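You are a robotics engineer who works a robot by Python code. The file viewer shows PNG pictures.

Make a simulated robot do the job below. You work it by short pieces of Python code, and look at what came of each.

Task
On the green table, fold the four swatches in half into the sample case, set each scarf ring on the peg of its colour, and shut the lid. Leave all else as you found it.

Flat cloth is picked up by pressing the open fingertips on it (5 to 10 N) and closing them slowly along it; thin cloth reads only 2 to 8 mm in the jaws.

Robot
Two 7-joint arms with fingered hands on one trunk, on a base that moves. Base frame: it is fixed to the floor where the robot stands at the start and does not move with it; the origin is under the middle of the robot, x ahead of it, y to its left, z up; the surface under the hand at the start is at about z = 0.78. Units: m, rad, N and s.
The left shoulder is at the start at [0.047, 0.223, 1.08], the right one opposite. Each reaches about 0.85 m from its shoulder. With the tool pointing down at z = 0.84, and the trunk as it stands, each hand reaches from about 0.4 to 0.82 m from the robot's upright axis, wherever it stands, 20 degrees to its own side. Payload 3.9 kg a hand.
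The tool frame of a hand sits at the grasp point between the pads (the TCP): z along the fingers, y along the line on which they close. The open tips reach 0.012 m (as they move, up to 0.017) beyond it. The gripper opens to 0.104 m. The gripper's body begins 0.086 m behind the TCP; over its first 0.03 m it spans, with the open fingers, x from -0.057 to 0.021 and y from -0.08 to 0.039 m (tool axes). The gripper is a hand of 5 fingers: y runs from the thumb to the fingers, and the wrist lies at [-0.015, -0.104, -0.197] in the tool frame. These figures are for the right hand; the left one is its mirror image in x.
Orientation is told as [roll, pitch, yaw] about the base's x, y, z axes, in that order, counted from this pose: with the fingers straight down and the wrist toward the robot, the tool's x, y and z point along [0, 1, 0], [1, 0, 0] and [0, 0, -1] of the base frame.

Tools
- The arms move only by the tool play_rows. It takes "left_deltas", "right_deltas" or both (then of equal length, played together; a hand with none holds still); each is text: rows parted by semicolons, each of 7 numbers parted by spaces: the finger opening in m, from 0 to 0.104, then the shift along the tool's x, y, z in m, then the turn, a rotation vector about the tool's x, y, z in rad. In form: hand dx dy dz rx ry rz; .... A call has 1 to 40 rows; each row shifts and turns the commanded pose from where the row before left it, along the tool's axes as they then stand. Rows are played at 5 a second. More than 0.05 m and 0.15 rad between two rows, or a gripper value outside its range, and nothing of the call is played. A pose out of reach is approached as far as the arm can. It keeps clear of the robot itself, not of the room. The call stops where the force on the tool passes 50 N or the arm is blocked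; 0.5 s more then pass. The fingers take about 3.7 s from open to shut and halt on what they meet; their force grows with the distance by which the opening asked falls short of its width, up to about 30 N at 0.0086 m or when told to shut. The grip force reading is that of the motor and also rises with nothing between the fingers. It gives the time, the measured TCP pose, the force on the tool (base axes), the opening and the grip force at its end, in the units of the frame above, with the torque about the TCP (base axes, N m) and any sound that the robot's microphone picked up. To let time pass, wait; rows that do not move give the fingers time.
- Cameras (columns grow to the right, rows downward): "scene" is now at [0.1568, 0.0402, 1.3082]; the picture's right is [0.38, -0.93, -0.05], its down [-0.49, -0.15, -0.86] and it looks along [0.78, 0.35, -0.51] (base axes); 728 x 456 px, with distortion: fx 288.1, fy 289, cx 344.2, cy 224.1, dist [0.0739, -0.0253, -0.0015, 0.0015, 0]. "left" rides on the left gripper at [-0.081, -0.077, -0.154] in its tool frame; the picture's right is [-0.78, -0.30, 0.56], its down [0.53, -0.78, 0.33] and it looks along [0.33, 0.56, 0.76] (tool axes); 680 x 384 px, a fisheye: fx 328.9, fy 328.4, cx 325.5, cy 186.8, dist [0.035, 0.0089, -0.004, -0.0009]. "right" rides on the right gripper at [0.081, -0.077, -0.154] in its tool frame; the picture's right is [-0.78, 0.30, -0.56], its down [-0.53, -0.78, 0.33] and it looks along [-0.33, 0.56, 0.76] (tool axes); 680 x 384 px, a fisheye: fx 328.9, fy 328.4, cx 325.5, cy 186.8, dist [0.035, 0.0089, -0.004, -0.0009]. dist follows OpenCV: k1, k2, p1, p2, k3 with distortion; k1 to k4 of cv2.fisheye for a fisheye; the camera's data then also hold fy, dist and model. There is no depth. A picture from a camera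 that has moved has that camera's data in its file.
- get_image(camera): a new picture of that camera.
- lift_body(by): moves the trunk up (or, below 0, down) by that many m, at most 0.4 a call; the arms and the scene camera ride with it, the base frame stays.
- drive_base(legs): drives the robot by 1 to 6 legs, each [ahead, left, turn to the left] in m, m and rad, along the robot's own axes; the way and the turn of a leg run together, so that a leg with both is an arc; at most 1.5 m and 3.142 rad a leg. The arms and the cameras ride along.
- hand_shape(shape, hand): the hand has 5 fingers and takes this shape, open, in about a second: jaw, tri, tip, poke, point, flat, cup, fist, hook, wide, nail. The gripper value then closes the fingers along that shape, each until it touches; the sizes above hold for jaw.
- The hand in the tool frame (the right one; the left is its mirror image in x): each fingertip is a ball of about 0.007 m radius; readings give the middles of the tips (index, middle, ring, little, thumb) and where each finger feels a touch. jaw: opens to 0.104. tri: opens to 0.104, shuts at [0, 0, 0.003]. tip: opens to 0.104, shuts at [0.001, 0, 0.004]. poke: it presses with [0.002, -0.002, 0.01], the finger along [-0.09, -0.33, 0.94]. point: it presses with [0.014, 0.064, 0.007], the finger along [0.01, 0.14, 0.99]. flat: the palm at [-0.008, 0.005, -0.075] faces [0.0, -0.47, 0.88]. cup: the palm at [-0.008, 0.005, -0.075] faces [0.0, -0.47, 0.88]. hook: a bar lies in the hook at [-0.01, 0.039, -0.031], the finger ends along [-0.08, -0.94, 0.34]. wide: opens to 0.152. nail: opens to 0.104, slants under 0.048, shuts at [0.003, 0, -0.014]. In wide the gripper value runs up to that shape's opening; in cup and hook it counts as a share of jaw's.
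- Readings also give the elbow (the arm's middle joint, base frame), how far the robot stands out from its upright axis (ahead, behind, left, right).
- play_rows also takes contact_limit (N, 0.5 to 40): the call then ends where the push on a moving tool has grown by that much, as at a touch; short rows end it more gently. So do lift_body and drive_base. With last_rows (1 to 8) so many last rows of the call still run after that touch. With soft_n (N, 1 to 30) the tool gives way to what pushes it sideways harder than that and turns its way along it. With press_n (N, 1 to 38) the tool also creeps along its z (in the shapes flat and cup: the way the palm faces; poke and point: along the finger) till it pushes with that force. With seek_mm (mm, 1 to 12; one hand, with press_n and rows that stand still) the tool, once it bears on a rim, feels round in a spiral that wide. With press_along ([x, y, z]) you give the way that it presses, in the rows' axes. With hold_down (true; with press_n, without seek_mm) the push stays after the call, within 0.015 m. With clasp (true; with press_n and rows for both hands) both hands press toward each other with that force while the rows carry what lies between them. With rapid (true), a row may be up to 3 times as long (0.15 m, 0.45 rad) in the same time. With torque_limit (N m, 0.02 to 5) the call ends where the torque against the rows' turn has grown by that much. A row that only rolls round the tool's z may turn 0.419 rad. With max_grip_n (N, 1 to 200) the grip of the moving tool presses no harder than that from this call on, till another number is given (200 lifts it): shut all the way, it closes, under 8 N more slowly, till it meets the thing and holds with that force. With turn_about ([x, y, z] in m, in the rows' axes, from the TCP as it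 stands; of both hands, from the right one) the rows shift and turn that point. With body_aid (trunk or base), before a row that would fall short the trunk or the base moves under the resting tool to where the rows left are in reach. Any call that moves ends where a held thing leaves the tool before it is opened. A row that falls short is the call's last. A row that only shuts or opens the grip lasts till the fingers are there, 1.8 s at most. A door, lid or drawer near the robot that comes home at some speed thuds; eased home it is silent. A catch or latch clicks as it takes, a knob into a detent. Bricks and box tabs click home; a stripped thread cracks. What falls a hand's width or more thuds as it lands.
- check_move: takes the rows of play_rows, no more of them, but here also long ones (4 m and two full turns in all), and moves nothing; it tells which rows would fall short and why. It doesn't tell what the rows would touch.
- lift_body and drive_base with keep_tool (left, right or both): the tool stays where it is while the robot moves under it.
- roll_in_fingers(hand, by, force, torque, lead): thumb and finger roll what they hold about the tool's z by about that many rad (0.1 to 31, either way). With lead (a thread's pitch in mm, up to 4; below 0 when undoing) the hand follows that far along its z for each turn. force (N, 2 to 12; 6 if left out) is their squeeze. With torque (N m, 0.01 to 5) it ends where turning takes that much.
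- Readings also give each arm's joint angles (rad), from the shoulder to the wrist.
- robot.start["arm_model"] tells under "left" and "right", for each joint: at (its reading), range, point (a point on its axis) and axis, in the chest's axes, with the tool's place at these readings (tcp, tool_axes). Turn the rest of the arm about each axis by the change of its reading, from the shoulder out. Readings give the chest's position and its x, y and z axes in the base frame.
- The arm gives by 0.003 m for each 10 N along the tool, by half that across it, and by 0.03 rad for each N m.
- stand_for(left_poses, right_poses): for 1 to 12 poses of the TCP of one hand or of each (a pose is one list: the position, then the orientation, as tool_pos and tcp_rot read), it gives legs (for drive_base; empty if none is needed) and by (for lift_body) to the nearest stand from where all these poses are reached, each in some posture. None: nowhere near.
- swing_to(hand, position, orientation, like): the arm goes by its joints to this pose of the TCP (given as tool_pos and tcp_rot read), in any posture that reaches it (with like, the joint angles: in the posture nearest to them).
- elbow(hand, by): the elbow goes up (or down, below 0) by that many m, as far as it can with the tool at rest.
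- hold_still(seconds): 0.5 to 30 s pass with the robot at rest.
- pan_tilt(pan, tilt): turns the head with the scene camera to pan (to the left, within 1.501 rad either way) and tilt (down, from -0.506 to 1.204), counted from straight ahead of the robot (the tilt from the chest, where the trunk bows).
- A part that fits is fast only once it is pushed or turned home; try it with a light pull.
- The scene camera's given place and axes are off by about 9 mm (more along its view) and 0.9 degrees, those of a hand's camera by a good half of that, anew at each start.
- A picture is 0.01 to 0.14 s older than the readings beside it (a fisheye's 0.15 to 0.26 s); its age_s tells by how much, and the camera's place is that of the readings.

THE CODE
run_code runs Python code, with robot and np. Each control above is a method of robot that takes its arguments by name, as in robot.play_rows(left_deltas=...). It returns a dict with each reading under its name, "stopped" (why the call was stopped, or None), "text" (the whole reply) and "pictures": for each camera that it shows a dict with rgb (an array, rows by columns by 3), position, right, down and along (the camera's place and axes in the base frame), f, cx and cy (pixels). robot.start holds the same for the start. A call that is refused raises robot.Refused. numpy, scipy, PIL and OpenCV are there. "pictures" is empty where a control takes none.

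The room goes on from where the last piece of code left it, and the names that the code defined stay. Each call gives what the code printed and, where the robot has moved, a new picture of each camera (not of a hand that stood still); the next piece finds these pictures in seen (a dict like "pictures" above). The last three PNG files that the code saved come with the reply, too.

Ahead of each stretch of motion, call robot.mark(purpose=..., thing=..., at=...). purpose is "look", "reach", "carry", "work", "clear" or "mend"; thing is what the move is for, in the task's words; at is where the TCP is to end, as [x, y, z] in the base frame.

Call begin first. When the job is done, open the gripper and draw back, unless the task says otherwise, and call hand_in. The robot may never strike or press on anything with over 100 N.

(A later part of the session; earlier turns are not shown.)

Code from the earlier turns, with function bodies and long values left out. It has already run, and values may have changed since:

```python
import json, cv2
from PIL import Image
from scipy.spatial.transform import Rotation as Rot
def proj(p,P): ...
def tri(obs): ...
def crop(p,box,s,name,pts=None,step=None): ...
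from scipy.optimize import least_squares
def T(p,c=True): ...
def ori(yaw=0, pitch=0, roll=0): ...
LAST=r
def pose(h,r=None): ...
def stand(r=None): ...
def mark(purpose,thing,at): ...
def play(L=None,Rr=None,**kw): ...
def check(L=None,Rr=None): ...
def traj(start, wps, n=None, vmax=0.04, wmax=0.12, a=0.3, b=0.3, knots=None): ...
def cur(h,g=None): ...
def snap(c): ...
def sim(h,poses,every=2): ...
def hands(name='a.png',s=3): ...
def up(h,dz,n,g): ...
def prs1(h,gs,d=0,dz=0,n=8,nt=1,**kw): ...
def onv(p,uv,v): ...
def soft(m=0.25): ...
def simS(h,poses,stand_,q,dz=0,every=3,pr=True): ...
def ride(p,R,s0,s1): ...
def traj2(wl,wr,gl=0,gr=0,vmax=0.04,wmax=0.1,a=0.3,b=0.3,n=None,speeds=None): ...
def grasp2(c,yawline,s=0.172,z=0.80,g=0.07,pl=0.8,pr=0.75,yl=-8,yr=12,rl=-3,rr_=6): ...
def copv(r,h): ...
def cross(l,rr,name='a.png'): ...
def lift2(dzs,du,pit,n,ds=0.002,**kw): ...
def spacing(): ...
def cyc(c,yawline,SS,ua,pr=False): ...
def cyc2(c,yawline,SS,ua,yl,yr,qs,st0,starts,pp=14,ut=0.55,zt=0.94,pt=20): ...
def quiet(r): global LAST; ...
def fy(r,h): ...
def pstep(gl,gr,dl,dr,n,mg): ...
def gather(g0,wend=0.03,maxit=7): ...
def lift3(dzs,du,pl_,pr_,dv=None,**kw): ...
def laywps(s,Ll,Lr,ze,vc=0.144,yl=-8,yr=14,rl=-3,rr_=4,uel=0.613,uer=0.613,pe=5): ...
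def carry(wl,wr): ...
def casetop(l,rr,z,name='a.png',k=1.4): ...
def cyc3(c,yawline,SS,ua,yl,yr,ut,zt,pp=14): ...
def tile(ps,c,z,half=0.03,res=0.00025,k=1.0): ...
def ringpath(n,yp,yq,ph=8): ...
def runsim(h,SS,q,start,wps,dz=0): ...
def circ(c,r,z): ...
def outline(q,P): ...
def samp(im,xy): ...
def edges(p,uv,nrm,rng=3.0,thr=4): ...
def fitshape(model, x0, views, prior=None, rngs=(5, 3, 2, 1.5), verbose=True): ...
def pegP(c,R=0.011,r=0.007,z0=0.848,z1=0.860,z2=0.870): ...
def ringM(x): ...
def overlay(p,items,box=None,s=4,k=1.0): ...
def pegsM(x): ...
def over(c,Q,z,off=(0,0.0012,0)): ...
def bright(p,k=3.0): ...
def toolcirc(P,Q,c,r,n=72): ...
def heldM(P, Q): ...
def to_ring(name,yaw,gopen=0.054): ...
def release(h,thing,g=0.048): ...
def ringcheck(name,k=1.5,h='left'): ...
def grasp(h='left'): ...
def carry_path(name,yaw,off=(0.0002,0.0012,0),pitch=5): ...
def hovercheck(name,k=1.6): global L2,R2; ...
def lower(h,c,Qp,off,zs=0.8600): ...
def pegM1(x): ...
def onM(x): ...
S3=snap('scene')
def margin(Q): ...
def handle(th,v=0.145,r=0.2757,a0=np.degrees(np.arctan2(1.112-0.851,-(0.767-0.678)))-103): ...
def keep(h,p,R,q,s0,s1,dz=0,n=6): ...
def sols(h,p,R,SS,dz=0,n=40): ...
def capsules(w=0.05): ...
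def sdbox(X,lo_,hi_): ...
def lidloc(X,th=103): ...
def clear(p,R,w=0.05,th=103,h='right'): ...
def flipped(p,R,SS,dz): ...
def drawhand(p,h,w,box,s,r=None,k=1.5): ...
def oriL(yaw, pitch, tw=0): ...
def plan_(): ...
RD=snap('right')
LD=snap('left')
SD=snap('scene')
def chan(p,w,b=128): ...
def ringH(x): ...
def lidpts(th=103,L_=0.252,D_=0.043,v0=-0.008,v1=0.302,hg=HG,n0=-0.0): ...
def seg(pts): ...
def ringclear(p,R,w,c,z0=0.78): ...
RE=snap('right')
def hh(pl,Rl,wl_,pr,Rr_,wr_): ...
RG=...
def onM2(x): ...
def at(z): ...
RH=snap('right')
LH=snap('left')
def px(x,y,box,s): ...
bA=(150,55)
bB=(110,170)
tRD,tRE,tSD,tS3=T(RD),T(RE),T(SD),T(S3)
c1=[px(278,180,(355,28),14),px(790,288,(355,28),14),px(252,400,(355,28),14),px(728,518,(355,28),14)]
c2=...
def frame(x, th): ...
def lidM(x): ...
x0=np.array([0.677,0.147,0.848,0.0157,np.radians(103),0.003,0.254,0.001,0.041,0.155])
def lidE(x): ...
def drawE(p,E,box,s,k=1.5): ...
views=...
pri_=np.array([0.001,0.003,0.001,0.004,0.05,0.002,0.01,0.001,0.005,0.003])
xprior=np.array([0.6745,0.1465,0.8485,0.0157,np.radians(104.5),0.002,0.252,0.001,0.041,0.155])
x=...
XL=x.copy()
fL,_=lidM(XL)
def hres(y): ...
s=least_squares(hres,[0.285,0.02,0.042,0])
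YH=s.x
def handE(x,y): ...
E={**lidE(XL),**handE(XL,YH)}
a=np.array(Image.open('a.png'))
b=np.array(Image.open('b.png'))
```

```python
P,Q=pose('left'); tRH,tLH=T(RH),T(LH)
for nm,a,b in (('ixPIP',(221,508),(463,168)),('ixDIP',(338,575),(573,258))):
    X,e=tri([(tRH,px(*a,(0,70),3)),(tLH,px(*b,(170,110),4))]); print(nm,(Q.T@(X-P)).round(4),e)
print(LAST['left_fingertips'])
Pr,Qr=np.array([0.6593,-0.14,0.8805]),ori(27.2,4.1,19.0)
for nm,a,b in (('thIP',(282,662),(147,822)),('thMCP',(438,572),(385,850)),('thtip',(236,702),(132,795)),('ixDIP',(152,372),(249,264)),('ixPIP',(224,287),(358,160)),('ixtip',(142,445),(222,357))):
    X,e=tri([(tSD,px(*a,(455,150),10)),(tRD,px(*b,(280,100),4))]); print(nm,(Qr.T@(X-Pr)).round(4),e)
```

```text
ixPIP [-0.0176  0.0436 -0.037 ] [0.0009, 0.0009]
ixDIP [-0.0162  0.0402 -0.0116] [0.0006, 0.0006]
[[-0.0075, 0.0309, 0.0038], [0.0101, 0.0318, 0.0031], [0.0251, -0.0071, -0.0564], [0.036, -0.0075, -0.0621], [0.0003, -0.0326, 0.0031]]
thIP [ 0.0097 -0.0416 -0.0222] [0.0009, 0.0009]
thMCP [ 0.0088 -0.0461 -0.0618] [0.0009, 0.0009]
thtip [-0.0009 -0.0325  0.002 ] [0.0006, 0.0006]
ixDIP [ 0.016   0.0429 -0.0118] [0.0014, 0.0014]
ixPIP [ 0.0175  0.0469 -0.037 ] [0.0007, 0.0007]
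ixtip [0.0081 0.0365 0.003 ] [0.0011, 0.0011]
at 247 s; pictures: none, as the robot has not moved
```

```python
def capsules(w=0.05):
    o=w/2+0.007; k=(o-0.007)/0.027
    def I(a,b): return np.array(a)*(1-k)+np.array(b)*k
    th=[((0,-o,0.003),0.007),(I((0,-0.021,-0.019),(0,-0.0416,-0.022)),0.0095),(I((0.004,-0.035,-0.056),(0.004,-0.046,-0.06)),0.013),((0.002,-0.03,-0.10),0.022)]
    ix=[((0.008,o,0.004),0.007),(I((0.008,0.020,-0.008),(0.008,0.043,-0.012)),0.0085),(I((0.009,0.032,-0.031),(0.009,0.047,-0.037)),0.0095),((0.012,0.028,-0.085),0.012)]
    md=[((-0.009,o,0.004),0.007),(I((-0.009,0.021,-0.008),(-0.009,0.045,-0.012)),0.0085),(I((-0.009,0.036,-0.031),(-0.009,0.052,-0.037)),0.0095),((-0.008,0.03,-0.088),0.012)]
    rg=[((-0.025,-0.007,-0.055),0.007),((-0.027,0.01,-0.04),0.008),((-0.028,0.035,-0.045),0.009),((-0.028,0.028,-0.088),0.011)]
    lt=[((-0.036,-0.008,-0.062),0.007),((-0.04,0.005,-0.048),0.008),((-0.044,0.025,-0.052),0.009),((-0.047,0.02,-0.09),0.011)]
    p1=[((0.010,0.02,-0.09),0.014),((0.008,-0.02,-0.118),0.016),((-0.002,-0.05,-0.14),0.022)]
    p2=[((-0.044,0.015,-0.095),0.014),((-0.042,-0.02,-0.118),0.016),((-0.028,-0.05,-0.14),0.022)]
    wr=[((-0.015,-0.06,-0.15),0.04),((-0.015,-0.104,-0.197),0.06)]
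    cam=[((0.02,-0.07,-0.155),0.01),((0.07,-0.08,-0.16),0.012),((0.083,-0.081,-0.160),0.025)]
    P=[];Rr_=[];N=[]
    for nm,ch in zip('th ix md rg lt p1 p2 wr cam'.split(),[th,ix,md,rg,lt,p1,p2,wr,cam]):
        for (a,ra),(b,rb) in zip(ch[:-1],ch[1:]):
            for f in np.linspace(0,1,7): P.append(np.array(a)*(1-f)+np.array(b)*f); Rr_.append(ra*(1-f)+rb*f); N.append(nm)
    return np.array(P),np.array(Rr_),N
HB=np.array([0.280,0.0,0.019])   # bar centre in lid axes
def bar(th,hb=None): 
    o,F=frame(XL,th); return o+F@(HB if hb is None else hb)
def lidclear(p,R,w,th,h='left'):
    Pc,rc,N=capsules(w)
    if h=='left': Pc=Pc*[-1,1,1]
    X=p+Pc@R.T; o,F=frame(XL,th); Y=(X-o)@F
    dl=sdbox(Y,(0.002,-0.155,0.001),(0.2505,0.155,0.041))-rc
    db=np.linalg.norm(np.c_[Y[:,0]-HB[0],np.maximum(abs(Y[:,1])-0.04,0),Y[:,2]-HB[2]],axis=1)-0.0045-rc
    dc=sdbox(X,(0.422,-0.012,0.7),(0.677,0.30,0.848))-rc
    return [(float(round(d.min(),4)),N[d.argmin()]) for d in (dl,db,dc)]
psi=np.degrees(XL[3])
def grip_pose(th,p,depth=0.009,dv=0.0,dy=0.0):
    R=ori(psi,p,0); return bar(th,HB+[0,dv,0])+R@np.array([0,dy,depth]),R
p0,p1=33,55
for d_,w in ((-0.02,0.024),(0.003,0.024),(0.006,0.02),(0.009,0.022),(0.009,0.0)):
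    print(d_,w,lidclear(*grip_pose(105.1,p0,d_),w,105.1),lidclear(*grip_pose(0,p1,d_),w,0))
Pr,Qr=pose('right'); Pl,Ql=pose('left')
preL,QL=grip_pose(105.1,p0,-0.03)
wr=[(Pr+[0.004,-0.005,0.034],Qr,0.044),(np.array([0.505,0.10,0.922]),ori(42,0,20),0.044),(np.array([0.585,-0.19,0.95]),ori(33,4,10),0.044)]
wl=[(np.array([0.335,0.195,0.96]),ori(20,15,0),0.04),(np.array([0.52,0.165,1.11]),ori(9,27,0),0.024),(preL+[-0.04,0.002,0.014],ori(2,p0,0),0.024),(preL,QL,0.024)]
n=22
Rr=traj(cur('right',0.044),wr,n=16); Rr=Rr+[Rr[-1]]*(n+3-16)
L=[cur('left',0.05)]*3+traj(cur('left',0.05),wl,n=n,a=0.35,b=0.3)
print([hh(a[0],a[1],0.04,b[0],b[1],0.044)[0] for a,b in zip(L,Rr)])
print([lidclear(b[0],b[1],0.044,105,'right')[0][0] for b in Rr[:16]])
print([lidclear(b[0],b[1],0.03,105)[0][0] for b in L])
sim('left',L,3); sim('right',Rr,5); check(L,Rr)
arc=[(*grip_pose(t_,p1+(p0-p1)*t_/105.1),0) for t_ in np.linspace(105.1,0,15)]
sim('left',L+arc,2)
print(check(L[3:]+arc))
```

```text
-0.02 0.024 [(0.0207, 'th'), (0.0133, 'md'), (0.2703, 'th')] [(0.0248, 'ix'), (0.0133, 'ix'), (0.0463, 'ix')]
0.003 0.024 [(0.0044, 'th'), (0.0084, 'th'), (0.2549, 'th')] [(0.0059, 'ix'), (0.0084, 'th'), (0.0259, 'ix')]
0.006 0.02 [(0.0038, 'th'), (0.0077, 'th'), (0.2545, 'th')] [(0.0046, 'ix'), (0.0077, 'th'), (0.0223, 'ix')]
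0.009 0.022 [(0.0011, 'th'), (0.0096, 'th'), (0.2518, 'th')] [(0.0015, 'ix'), (0.0096, 'th'), (0.0206, 'ix')]
0.009 0.0 [(0.0093, 'th'), (0.0002, 'th'), (0.2605, 'th')] [(0.0078, 'ix'), (0.0002, 'th'), (0.0149, 'ix')]
[0.046, 0.056, 0.07, 0.086, 0.111, 0.131, 0.144, 0.16, 0.175, 0.189, 0.202, 0.215, 0.225, 0.231, 0.235, 0.234, 0.232, 0.233, 0.236, 0.242, 0.247, 0.251, 0.253, 0.254, 0.255]
[0.1501, 0.1527, 0.154, 0.1496, 0.1392, 0.1282, 0.1197, 0.1116, 0.106, 0.1006, 0.1088, 0.1277, 0.1464, 0.1607, 0.1701, 0.1734]
[0.3206, 0.3206, 0.3206, 0.3209, 0.322, 0.3233, 0.3242, 0.3231, 0.3181, 0.3075, 0.2901, 0.2679, 0.2428, 0.2164, 0.1901, 0.1627, 0.1338, 0.1067, 0.0845, 0.071, 0.0611, 0.0469, 0.0359, 0.0299, 0.0282]
   left 0 [0.325 0.202 0.914] elbow [-0.041  0.228  0.898] [ 0.31  0.55 -0.36  2.41  0.29 -1.58  0.56] 0.0
   left 3 [0.325 0.202 0.917] elbow [-0.04   0.229  0.899] [ 0.31  0.55 -0.36  2.41  0.3  -1.59  0.55] 0.0
   left 6 [0.332 0.197 0.951] elbow [-0.017  0.239  0.907] [ 0.4   0.54 -0.35  2.44  0.36 -1.65  0.53] 0.0
   left 9 [0.367 0.186 1.011] elbow [0.044 0.25  0.927] [ 0.61  0.47 -0.38  2.4   0.43 -1.72  0.5 ] 0.0
   left 12 [0.456 0.172 1.079] elbow [0.131 0.245 0.971] [ 0.89  0.31 -0.46  2.14  0.43 -1.66  0.44] 0.0
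   left 15 [0.552 0.162 1.122] elbow [0.188 0.225 1.011] [ 1.06  0.17 -0.52  1.8   0.42 -1.45  0.35] 0.0
   left 18 [0.656 0.153 1.149] elbow [0.236 0.194 1.061] [ 1.24  0.01 -0.54  1.35  0.44 -1.16  0.23] 0.0
   left 21 [0.727 0.149 1.149] elbow [0.266 0.162 1.112] [ 1.39 -0.12 -0.54  0.9   0.51 -0.91  0.09] 0.0
   left 24 [0.749 0.148 1.139] elbow [0.275 0.146 1.131] [ 1.45 -0.17 -0.54  0.71  0.55 -0.8   0.02] 0.0001
   right 0 [0.46  0.199 0.866] elbow [ 0.497 -0.233  1.091] [ 1.38  0.25 -1.64  1.47 -2.25  0.82 -1.78] 0.0001
   right 5 [0.505 0.099 0.922] elbow [ 0.523 -0.331  1.131] [ 1.49  0.56 -1.62  1.78 -2.19  0.92 -1.8 ] 0.0
   right 10 [ 0.563 -0.088  0.946] elbow [ 0.483 -0.504  1.157] [ 1.57  1.11 -1.64  2.12 -2.16  0.93 -1.96] 0.0
   right 15 [ 0.585 -0.19   0.95 ] elbow [ 0.421 -0.583  1.163] [ 1.58  1.42 -1.66  2.2  -2.11  0.88 -2.15] 0.0
   right 20 [ 0.585 -0.19   0.95 ] elbow [ 0.421 -0.583  1.163] [ 1.58  1.42 -1.66  2.2  -2.11  0.88 -2.15] 0.0
   right 24 [ 0.585 -0.19   0.95 ] elbow [ 0.421 -0.583  1.163] [ 1.58  1.42 -1.66  2.2  -2.11  0.88 -2.15] 0.0
every row is in reach
left fingertips at the last pose, as now bent (base frame): [[0.738, 0.285, 1.154], [0.734, 0.301, 1.154], [0.667, 0.303, 1.183], [0.661, 0.313, 1.187], [0.682, 0.281, 1.119]]
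right fingertips at the last pose, as now bent (base frame): [[0.619, -0.054, 0.949], [0.631, -0.065, 0.948], [0.631, -0.105, 1.01], [0.638, -0.116, 1.013], [0.596, -0.088, 0.946]]
   left 0 [0.325 0.202 0.914] elbow [-0.041  0.228  0.898] [ 0.31  0.55 -0.36  2.41  0.29 -1.58  0.56] 0.0
   left 2 [0.325 0.202 0.914] elbow [-0.041  0.228  0.898] [ 0.31  0.55 -0.36  2.41  0.29 -1.58  0.56] 0.0
   left 4 [0.326 0.201 0.924] elbow [-0.036  0.231  0.9  ] [ 0.33  0.55 -0.36  2.42  0.31 -1.6   0.55] 0.0001
   left 6 [0.332 0.197 0.951] elbow [-0.017  0.239  0.907] [ 0.4   0.54 -0.35  2.44  0.36 -1.65  0.53] 0.0
   left 8 [0.349 0.19  0.988] elbow [0.018 0.247 0.918] [ 0.53  0.5  -0.36  2.43  0.42 -1.7   0.52] 0.0
   left 10 [0.393 0.181 1.035] elbow [0.075 0.251 0.941] [ 0.71  0.42 -0.4   2.33  0.44 -1.72  0.49] 0.0
   left 12 [0.456 0.172 1.079] elbow [0.131 0.245 0.971] [ 0.89  0.31 -0.46  2.14  0.43 -1.66  0.44] 0.0
   left 14 [0.521 0.165 1.11 ] elbow [0.172 0.232 0.998] [ 1.01  0.21 -0.5   1.92  0.42 -1.53  0.39] 0.0
   left 16 [0.586 0.159 1.132] elbow [0.204 0.216 1.026] [ 1.12  0.12 -0.53  1.67  0.42 -1.36  0.32] 0.0
   left 18 [0.656 0.153 1.149] elbow [0.236 0.194 1.061] [ 1.24  0.01 -0.54  1.35  0.44 -1.16  0.23] 0.0
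   left 20 [0.709 0.15  1.153] elbow [0.259 0.172 1.098] [ 1.35 -0.08 -0.55  1.03  0.48 -0.98  0.13] 0.0
   left 22 [0.739 0.148 1.144] elbow [0.271 0.154 1.121] [ 1.42 -0.15 -0.54  0.8   0.53 -0.85  0.05] 0.0
   left 24 [0.749 0.148 1.139] elbow [0.275 0.146 1.131] [ 1.45 -0.17 -0.54  0.71  0.55 -0.8   0.02] 0.0001
   left 26 [0.735 0.148 1.116] elbow [0.262 0.159 1.091] [ 1.33 -0.12 -0.56  0.89  0.5  -0.82  0.07] 0.0
   left 28 [0.663 0.146 1.122] elbow [0.222 0.193 1.029] [ 1.13  0.03 -0.56  1.4   0.43 -1.    0.2 ] 0.0001
   left 30 [0.591 0.145 1.108] elbow [0.172 0.211 0.978] [ 0.94  0.16 -0.53  1.76  0.4  -1.07  0.26] 0.0
   left 32 [0.526 0.144 1.076] elbow [0.109 0.218 0.931] [ 0.73  0.28 -0.5   2.03  0.36 -1.05  0.3 ] 0.0
   left 34 [0.471 0.142 1.028] elbow [0.028 0.21  0.893] [ 0.46  0.38 -0.45  2.21  0.31 -0.89  0.3 ] 0.0
   left 36 [0.43  0.142 0.968] elbow [-0.056  0.186  0.874] [ 0.17  0.46 -0.42  2.24  0.23 -0.61  0.28] 0.0
   left 38 [0.407 0.141 0.899] elbow [-0.111  0.158  0.871] [-0.04  0.47 -0.4   2.13  0.16 -0.27  0.24] 0.0
   left 39 [0.402 0.141 0.862] elbow [-0.122  0.146  0.869] [-0.09  0.46 -0.41  2.03  0.13 -0.1   0.22] 0.0
every row is in reach
left fingertips at the last pose, as now bent (base frame): [[0.391, 0.211, 0.887], [0.387, 0.228, 0.887], [0.314, 0.228, 0.889], [0.306, 0.238, 0.892], [0.352, 0.211, 0.834]]
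every row is in reach
left fingertips at the last pose, as now bent (base frame): [[0.391, 0.211, 0.887], [0.387, 0.228, 0.887], [0.314, 0.228, 0.889], [0.306, 0.238, 0.892], [0.352, 0.211, 0.834]]
at 247 s; pictures: scene
```

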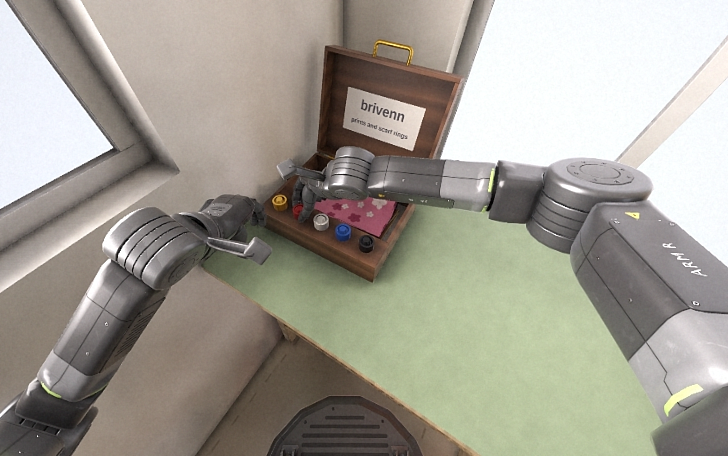

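```python
def plan_():
    Pr,Qr=pose('right')
    wr=[(Pr+[0.004,-0.005,0.034],Qr,0.044),(np.array([0.505,0.10,0.922]),ori(42,0,20),0.044),(np.array([0.575,-0.16,0.94]),ori(34,4,10),0.044)]
    wl=[(np.array([0.375,0.19,0.95]),ori(19,16,0),0.04),(np.array([0.55,0.162,1.085]),ori(9,27,0),0.024),(preL+[-0.04,0.002,0.008],ori(2,p0,0),0.024),(preL,QL,0.024)]
    n=20; k=3
    Rr=traj(cur('right',0.044),wr,n=15); Rr=Rr+[Rr[-1]]*(n+k-15)
    L=[cur('left',0.0495)]*k+traj(cur('left',0.0495),wl,n=n,a=0.35,b=0.3)
    return L,Rr
L,Rr=plan_()
dh=[hh(a[0],a[1],0.045,b[0],b[1],0.044)[0] for a,b in zip(L,Rr)]; print(dh)
dl=[min(lidclear(b[0],b[1],0.03,105))[0] for b in L]; print(dl)
print([min(ringclear(b[0],b[1],0.044,c,0.85)[0] for c in ((0.4615,0.1437),(0.459,0.258),(0.4607,0.2006),(0.462,0.087))) for b in Rr[:8]])
E,er,Qs=simS('left',L,stand(),np.array(LAST['left_joint angles']),0,pr=False); print(E[:,1].round(3))
if 'every row' in check(L,Rr) and min(dh)>0.03 and min(dl)>0.015 and E[:,1].max()<0.25:
    release('right','red scarf ring',0.044)
    if LAST['right_grip_width']>0.04:
        L,Rr=plan_()
        mark('reach','lid',grip_pose(105.1,p0)[0]); play(L,Rr)
        LI=snap('left'); RI=snap('right'); SI=snap('scene')
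        E_={**lidE(XL),**handE(XL,YH)}
        Image.fromarray(drawE(LI,E_,(200,120,520,384),4)).save('a.png')
```

```text
[0.046, 0.056, 0.071, 0.088, 0.114, 0.119, 0.123, 0.127, 0.134, 0.143, 0.157, 0.172, 0.183, 0.191, 0.195, 0.2, 0.208, 0.218, 0.226, 0.232, 0.236, 0.239, 0.24]
[0.0923, 0.0923, 0.0923, 0.0918, 0.0908, 0.0905, 0.0931, 0.1013, 0.1123, 0.1273, 0.1502, 0.1732, 0.1845, 0.1611, 0.1353, 0.1083, 0.0841, 0.0671, 0.0481, 0.0348, 0.0264, 0.0231, 0.0225]
[0.0049, 0.0056, 0.0159, 0.0275, 0.0379, 0.0421, 0.0598, 0.0892]
[0.23  0.23  0.23  0.23  0.231 0.232 0.233 0.233 0.234 0.234 0.232 0.23  0.226 0.221 0.214 0.207 0.197 0.187 0.176 0.166 0.157 0.15  0.148]
every row is in reach
left fingertips at the last pose, as now bent (base frame): [[0.738, 0.285, 1.154], [0.734, 0.301, 1.154], [0.667, 0.303, 1.183], [0.661, 0.313, 1.187], [0.682, 0.281, 1.119]]
right fingertips at the last pose, as now bent (base frame): [[0.602, -0.026, 0.939], [0.615, -0.037, 0.937], [0.615, -0.077, 1.0], [0.623, -0.088, 1.002], [0.58, -0.061, 0.936]]
t 248.3 stopped: None stand [ 0.063 -0.163 31.055] chest [ 0.049 -0.171  1.168]
  left [0.3249 0.2019 0.9146] [23.5 12.1 -0.1] F [-0.5 -0.1  0.1] w 0.0495 gf 0.0 elbow [-0.04   0.228  0.898] q [ 0.3   0.55 -0.37  2.42  0.29 -1.59  0.56]
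  right [0.4594 0.1991 0.8622] [44.7 -0.8 23.2] F [-1.2 -0.8  2.5] w 0.0444 gf 0.0 elbow [ 0.497 -0.234  1.088] q [ 1.37  0.25 -1.64  1.48 -2.27  0.82 -1.77]
  * left_mean force : [-0.61, -0.08, -0.09]
  * right_mean force : [-0.63, -0.76, 1.69]
  * right_touch : [None, [-0.0134, 0.031, 0.0126], None, None, None]
  * right joints allow a turn about the tool's z of : [1.745, -0.524]
t 254.0 stopped: None stand [ 0.063 -0.163 31.055] chest [ 0.051 -0.173  1.168]
  left [0.7502 0.1463 1.1396] [ 1.  33.  -0.1] F [-1.1  0.2  0.1] w 0.0249 gf 0.0 elbow [0.265 0.176 1.151] q [ 1.53 -0.06 -0.89  0.74  0.79 -0.73  0.19]
  right [ 0.5769 -0.1584  0.9399] [34.4  3.7  9.9] F [-0.1 -0.1  0.2] w 0.0429 gf 0.0 elbow [ 0.445 -0.559  1.16 ] q [ 1.57  1.32 -1.67  2.21 -2.18  0.91 -2.05]
  * left joints allow a turn about the tool's z of : [0.349, -1.047]
  * right joints allow a turn about the tool's z of : [5.585, -0.524]
at 254 s; pictures: scene, right, left, a.png
```

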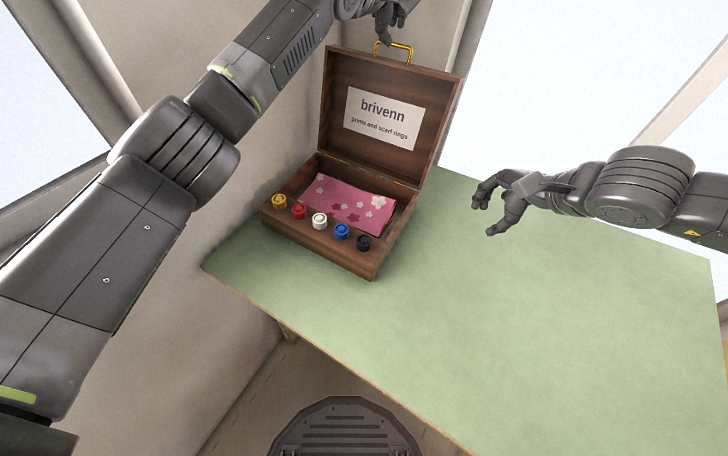

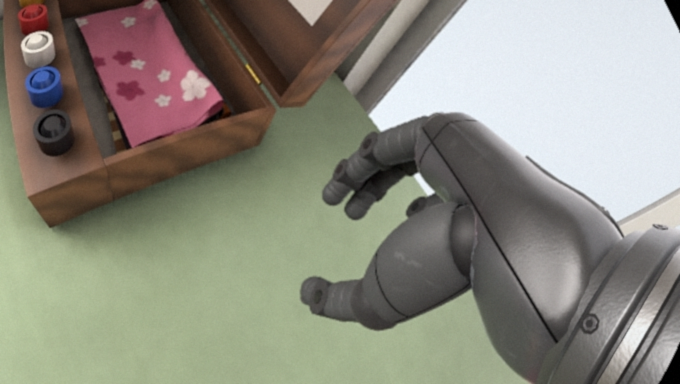

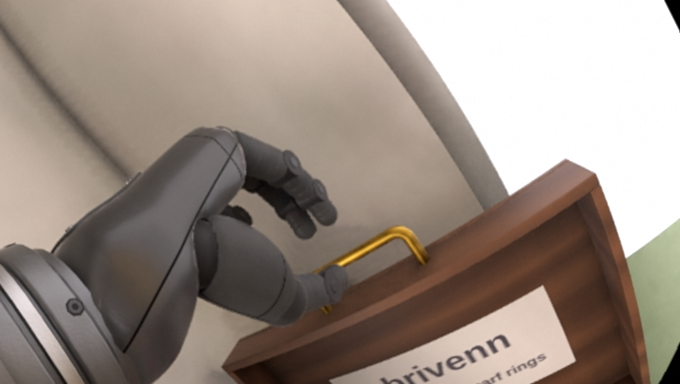

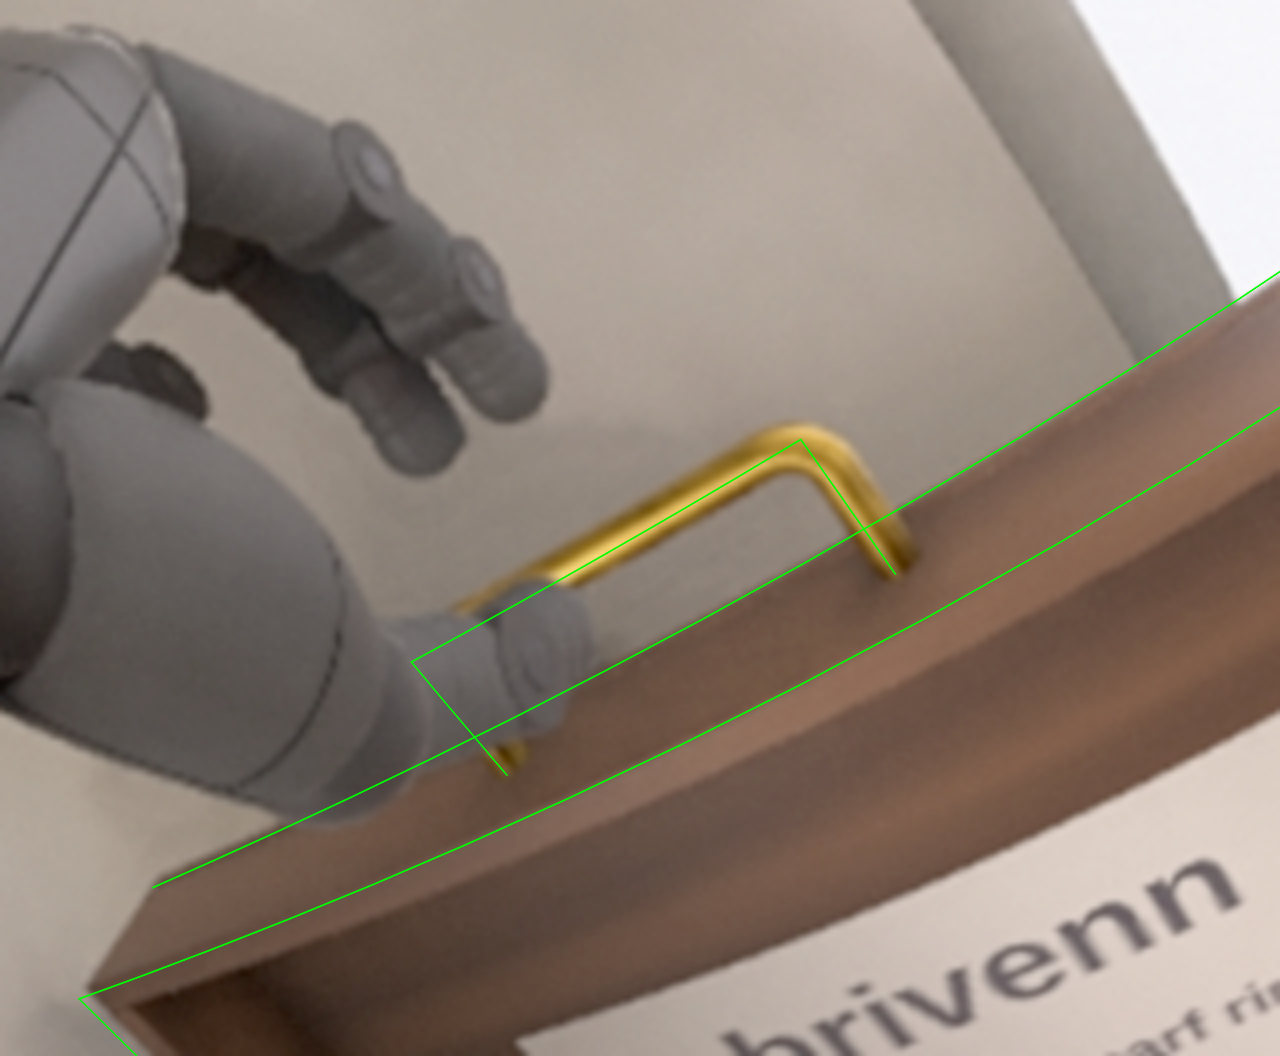

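```python
tLI,tSI=T(LI),T(SI)
def barM(y):
    l,n,w,dv,r=y; o,F=frame(XL,np.degrees(XL[4])); f=lambda a,b,c:o+F@np.array([a,b,c])
    a=np.linspace(0,2*np.pi,40,endpoint=False)
    return f,(l,n,w,dv,r)
def tubeobs(p,y,rng):
    f,(l,n,w,dv,r)=barM(y); q=T(p); pb=chan(p,(1,1,-2),40); out=[]
    for nm,(A,B) in tubes(y).items():
        if p is LI and nm=='left': continue
        ts=np.linspace(0.0,1,14) if not (p is LI and nm=='bar') else np.linspace(0.0,0.5,14)
        for sg in (1,-1):
            uv,nr=sil(q,A,B,ts,r,sg); o_,ok,g_=edges(pb,uv,nr,rng); out.append((q,nm,ts[ok],sg,(uv+o_[:,None]*nr)[ok],nr[ok]))
    return out
def tubes(y):
    f,(l,n,w,dv,r)=barM(y)
    return {'bar':(f(l,dv-w+0.012,n),f(l,dv+w-0.012,n)),'right':(f(0.255,dv-w,n),f(l-0.011,dv-w,n)),'left':(f(0.257,dv+w,n),f(l-0.011,dv+w,n))}
def sil(q,A,B,ts,r,sg):
    X=A+ts[:,None]*(B-A); m=np.cross(B-A,X-q['position']); m/=np.linalg.norm(m,axis=1)[:,None]
    uv=proj(q,X+sg*r*m); nr=uv-proj(q,X); return uv,nr/np.linalg.norm(nr,axis=1)[:,None]
y=np.array([0.280,0.020,0.041,0,0.004])
for rng in (3,2,1.5):
    ob=tubeobs(LI,y,rng)+tubeobs(SD,y,min(rng,1.5))
    def f_(y):
        tb=tubes(y); r=[np.sum((sil(q,*tb[nm],t,y[4],sg)[0]-e)*nr,1)*(1 if q['position'][0]>0.4 else 0.5) for q,nm,t,sg,e,nr in ob if len(t)]
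        fb,_=barM(y)
        r.append(3*(proj(tLI,np.array([fb(0.2505,y[3]-y[2],y[1]),fb(0.2505,y[3]+y[2],y[1])]))-np.vstack([px(898,563,(200,120),4),px(507,760,(200,120),4)])).ravel())
        return np.concatenate(r)
    s=least_squares(f_,y,loss='soft_l1',f_scale=0.5,x_scale=0.001); y=s.x
print(y.round(4),np.median(abs(s.fun)),s.fun[-4:]/3)
HB=np.array([y[0],y[3],y[1]]); print('bar',bar(np.degrees(XL[4])).round(4)); P,Q=pose('left'); print('bar in tool',(Q.T@(bar(np.degrees(XL[4]))-P)).round(4))
E_={**lidE(XL),**handE(XL,y[:4])}
Image.fromarray(np.hstack([drawE(LI,E_,(290,200,450,330),6),drawE(SI,E_,(355,0,435,78),10)])).save('a.png')
items=[]
for c in ((0.459,0.258),(0.4607,0.2006),(0.4615,0.1437),(0.4622,0.086),(0.463,0.029)): items+=onM2([*c,0.8675])
Image.fromarray(np.hstack([overlay(bright(RI,1.4),items+[(np.linspace(a,b,9),'loop') for a,b in lidE(XL).values()],box=(0,0,320,240),s=3),overlay(bright(SI,1.4),items,box=(255,150,415,270),s=6)])).save('b.png')
```

```text
[0.2789 0.0252 0.0415 0.0011 0.0034] 0.20053751308426343 [ 0.1214 -1.2539  0.0562  0.6453]
bar [0.7715 0.1493 1.1112]
bar in tool [0.0027 0.0025 0.0354]
at 254 s; pictures: a.png, b.png
```

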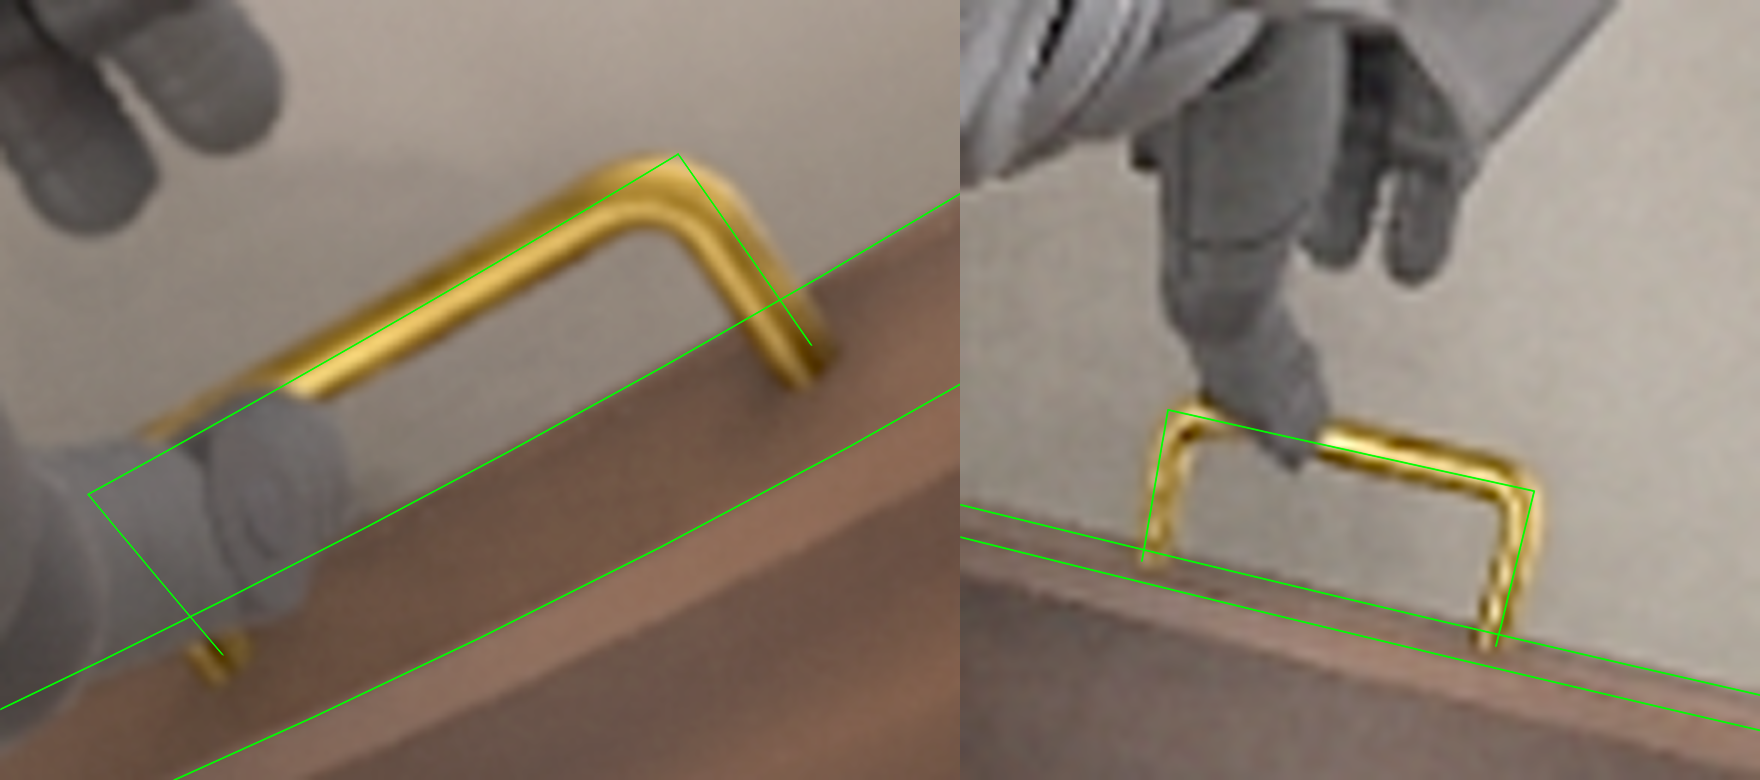

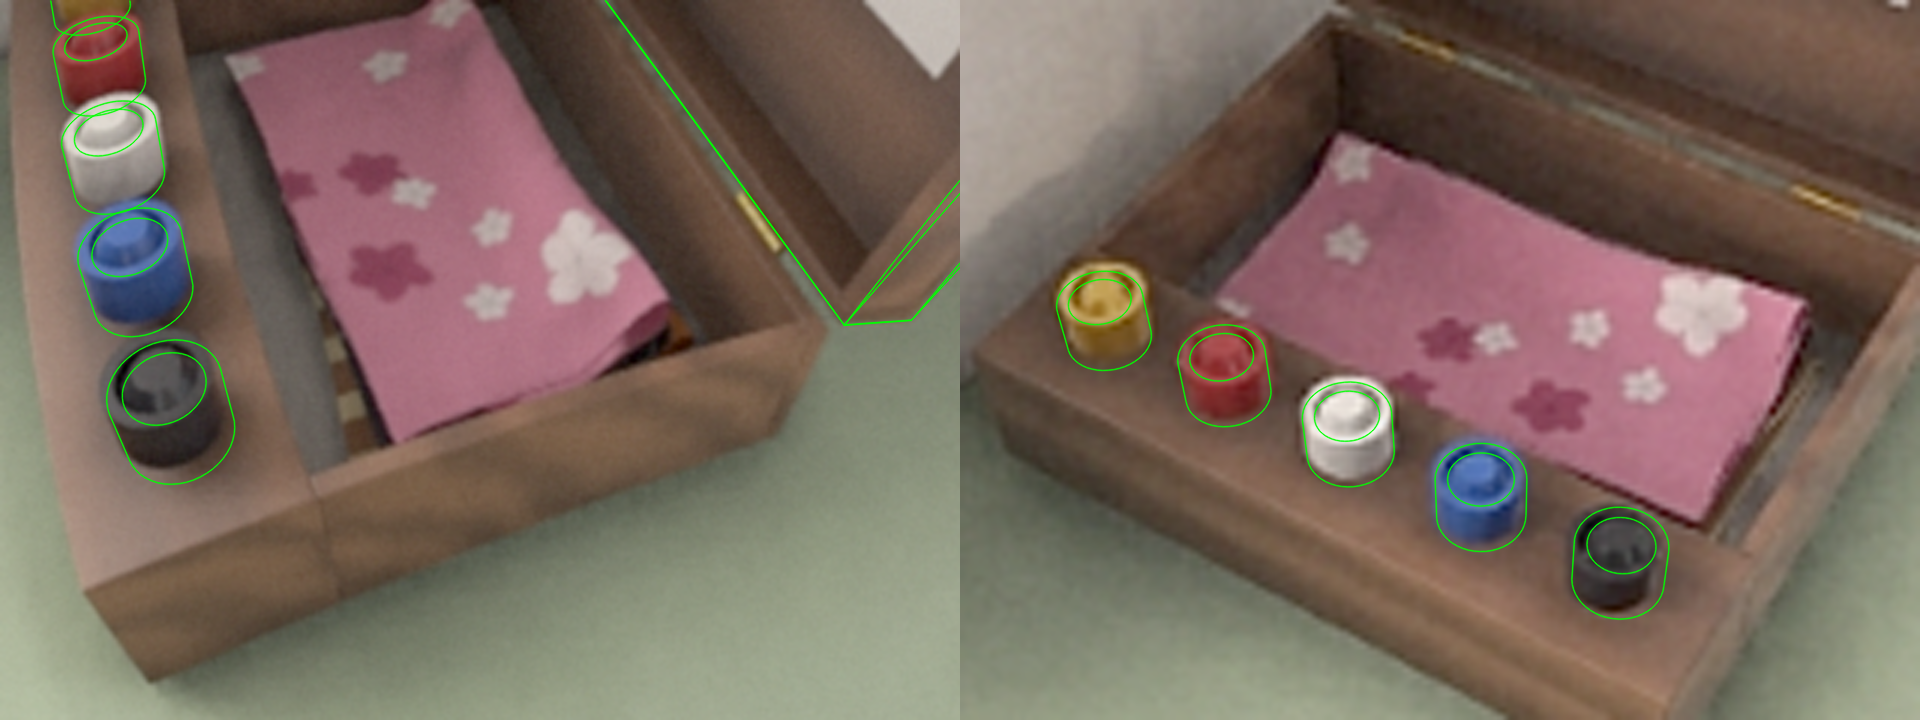

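```python
TH0=np.degrees(XL[4]); HB=np.array([0.279,0.0005,0.0245])
pa,Ra=grip_pose(TH0,p0,0.003,dy=0.0015); pb,Rb=grip_pose(TH0,p0,0.008,dy=0.0)
L=traj(cur('left',0.021),[(pa,Ra,0.021)],n=6,a=0.3,b=0.4)
print([lidclear(p,R,w,TH0)[:2] for p,R,w in L], lidclear(pb,Rb,0.0,TH0))
sim('left',L+[(pb,Rb,0)],3)
if 'every row' in check(L+[(pb,Rb,0)]):
    mark('reach','lid',pb); play(L)
    LJ=snap('left'); SJ=snap('scene')
    Image.fromarray(np.hstack([drawE(LJ,handE(XL,y[:4]),(270,180,430,310),6),cv2.resize(bright(SJ,1.5)['rgb'][0:78,355:435],None,fx=10,fy=10,interpolation=cv2.INTER_CUBIC)])).save('a.png')
```

```text
[[(0.0283, 'th'), (0.0207, 'md')], [(0.0222, 'th'), (0.0145, 'md')], [(0.016, 'th'), (0.0088, 'md')], [(0.0104, 'th'), (0.0054, 'th')], [(0.0068, 'th'), (0.0052, 'th')], [(0.0056, 'th'), (0.0056, 'th')]] [(0.0089, 'th'), (-0.0001, 'th'), (0.2604, 'th')]
   left 0 [0.752 0.147 1.137] elbow [0.268 0.17  1.153] [ 1.53 -0.08 -0.89  0.7   0.8  -0.71  0.16] 0.0
   left 3 [0.769 0.148 1.116] elbow [0.278 0.147 1.158] [ 1.55 -0.15 -0.88  0.51  0.86 -0.61  0.05] 0.0001
   left 6 [0.775 0.149 1.105] elbow [0.282 0.134 1.162] [ 1.56 -0.2  -0.86  0.41  0.91 -0.56 -0.03] 0.0001
every row is in reach
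left fingertips at the last pose, as now bent (base frame): [[0.752, 0.289, 1.112], [0.748, 0.306, 1.113], [0.692, 0.311, 1.148], [0.685, 0.32, 1.152], [0.718, 0.291, 1.091]]
t 255.4 stopped: None stand [ 0.063 -0.163 31.055] chest [ 0.051 -0.174  1.168]
  left [0.7739 0.149  1.1093] [ 1.3 33.2  0.2] F [-0.8  0.2 -0.4] w 0.0199 gf 0.0 elbow [0.277 0.15  1.168] q [ 1.59 -0.14 -1.07  0.48  1.01 -0.55  0.09]
  right [ 0.5769 -0.1584  0.9398] [34.4  3.7  9.9] F [ 0.1 -0.1  0.2] w 0.0429 gf 0.1 elbow [ 0.446 -0.558  1.161] q [ 1.57  1.32 -1.67  2.21 -2.19  0.91 -2.05]
  * left joints allow a turn about the tool's z of : [0.0, 0.0]
at 255 s; pictures: scene, left, a.png
```

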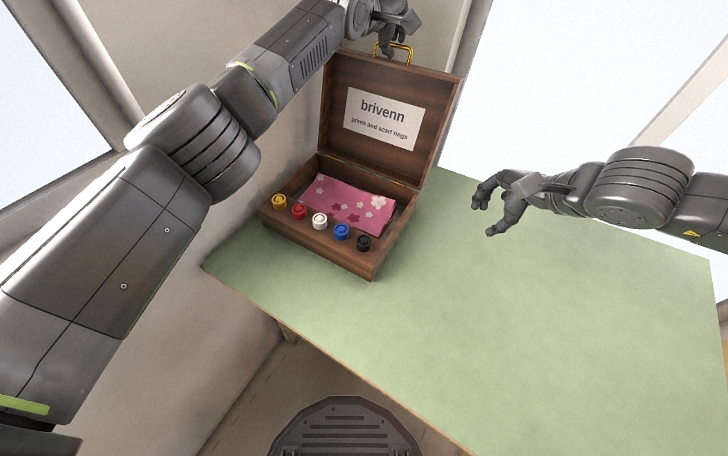

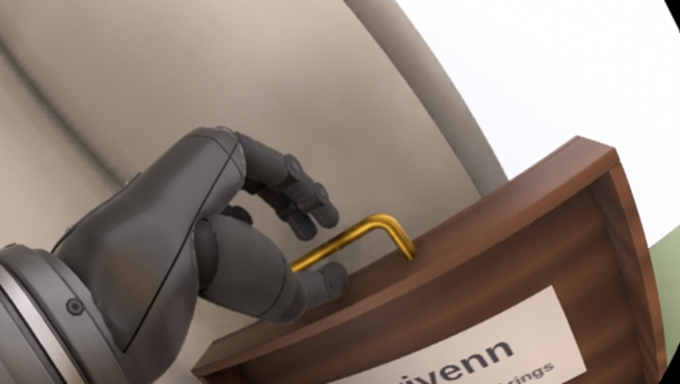

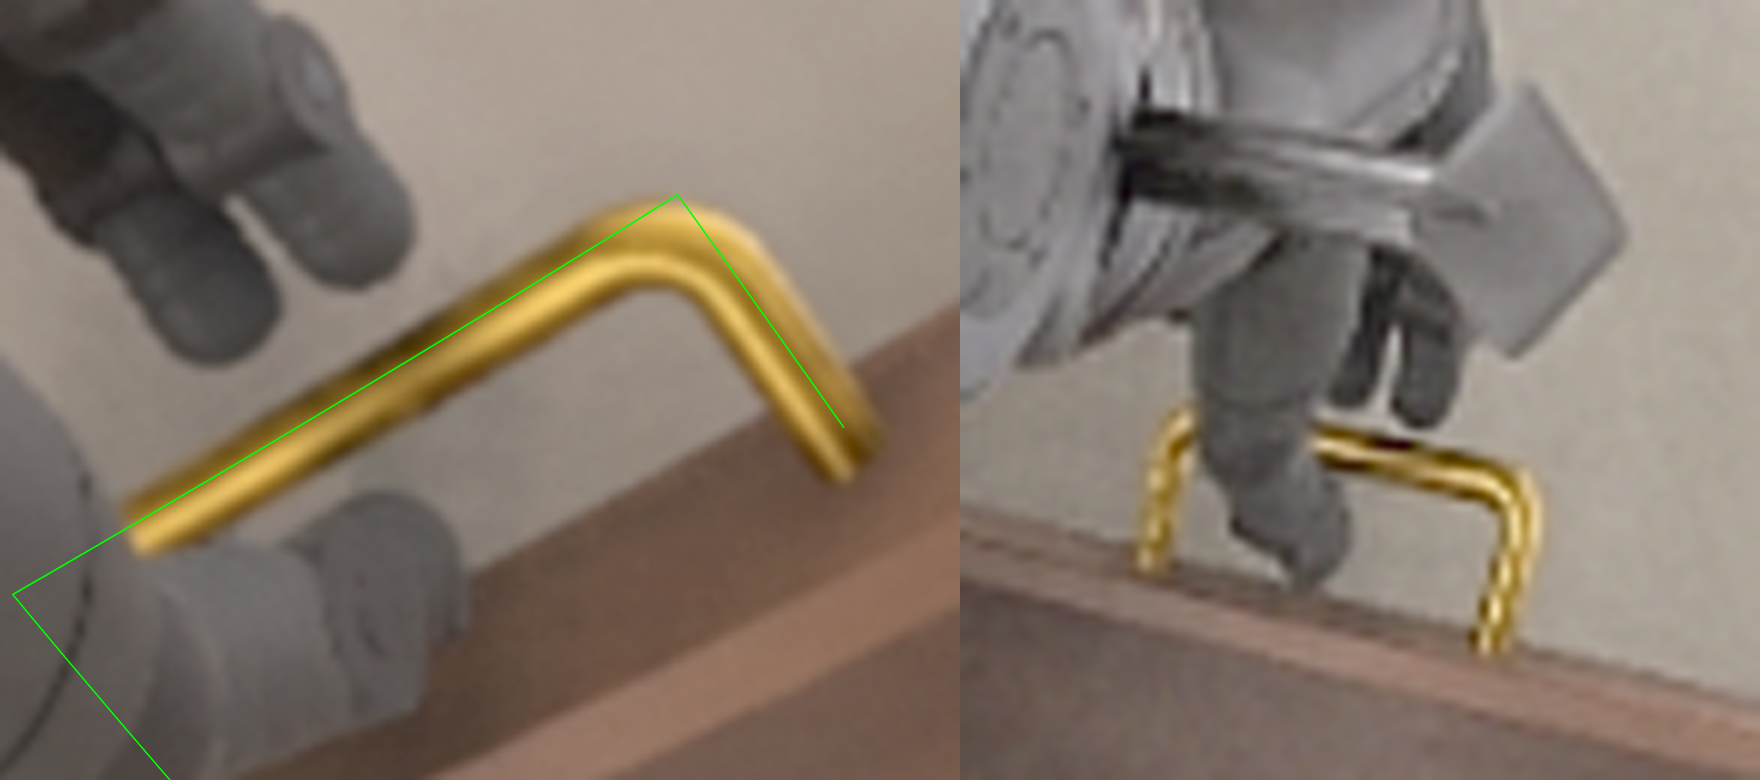

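```python
L=traj(cur('left',0.0),[(pb,Rb,0.0)],n=2); L=L+[L[-1]]*3
r=play(L,max_grip_n=14)
print(LAST['left_fingertips'])
LK=snap('left'); SK=snap('scene')
Image.fromarray(np.hstack([drawE(LK,handE(XL,y[:4]),(270,180,430,310),6),cv2.resize(bright(SK,1.5)['rgb'][0:78,355:435],None,fx=10,fy=10,interpolation=cv2.INTER_CUBIC)])).save('a.png')
```

```text
t 256.9 stopped: None stand [ 0.063 -0.163 31.055] chest [ 0.051 -0.173  1.168]
  left [0.7742 0.1492 1.1033] [ 1.  32.6 -0.2] F [-5.2  0.1 -0.3] w 0.0 gf 14.4 elbow [0.277 0.147 1.172] q [ 1.61 -0.15 -1.14  0.44  1.13 -0.52  0.05]
  right [ 0.5765 -0.1582  0.9401] [34.5  3.7  9.9] F [-0.2 -0.2 -0.1] w 0.0429 gf 0.2 elbow [ 0.446 -0.558  1.16 ] q [ 1.57  1.32 -1.66  2.21 -2.18  0.91 -2.05]
  * left_mean force : [-1.79, -0.16, -0.66]
  * left_touch : [None, None, None, None, [-0.0006, -0.0043, -0.0046]]
  * right_mean force : [-0.14, -0.15, -0.01]
  * left joints allow a turn about the tool's z of : [0.0, 0.0]
[[-0.0075, 0.002, 0.0027], [0.009, 0.0017, 0.0017], [0.0254, -0.0073, -0.0578], [0.0362, -0.0071, -0.0635], [0.0001, -0.0062, 0.0018]]
at 257 s; pictures: scene, left, a.png
```

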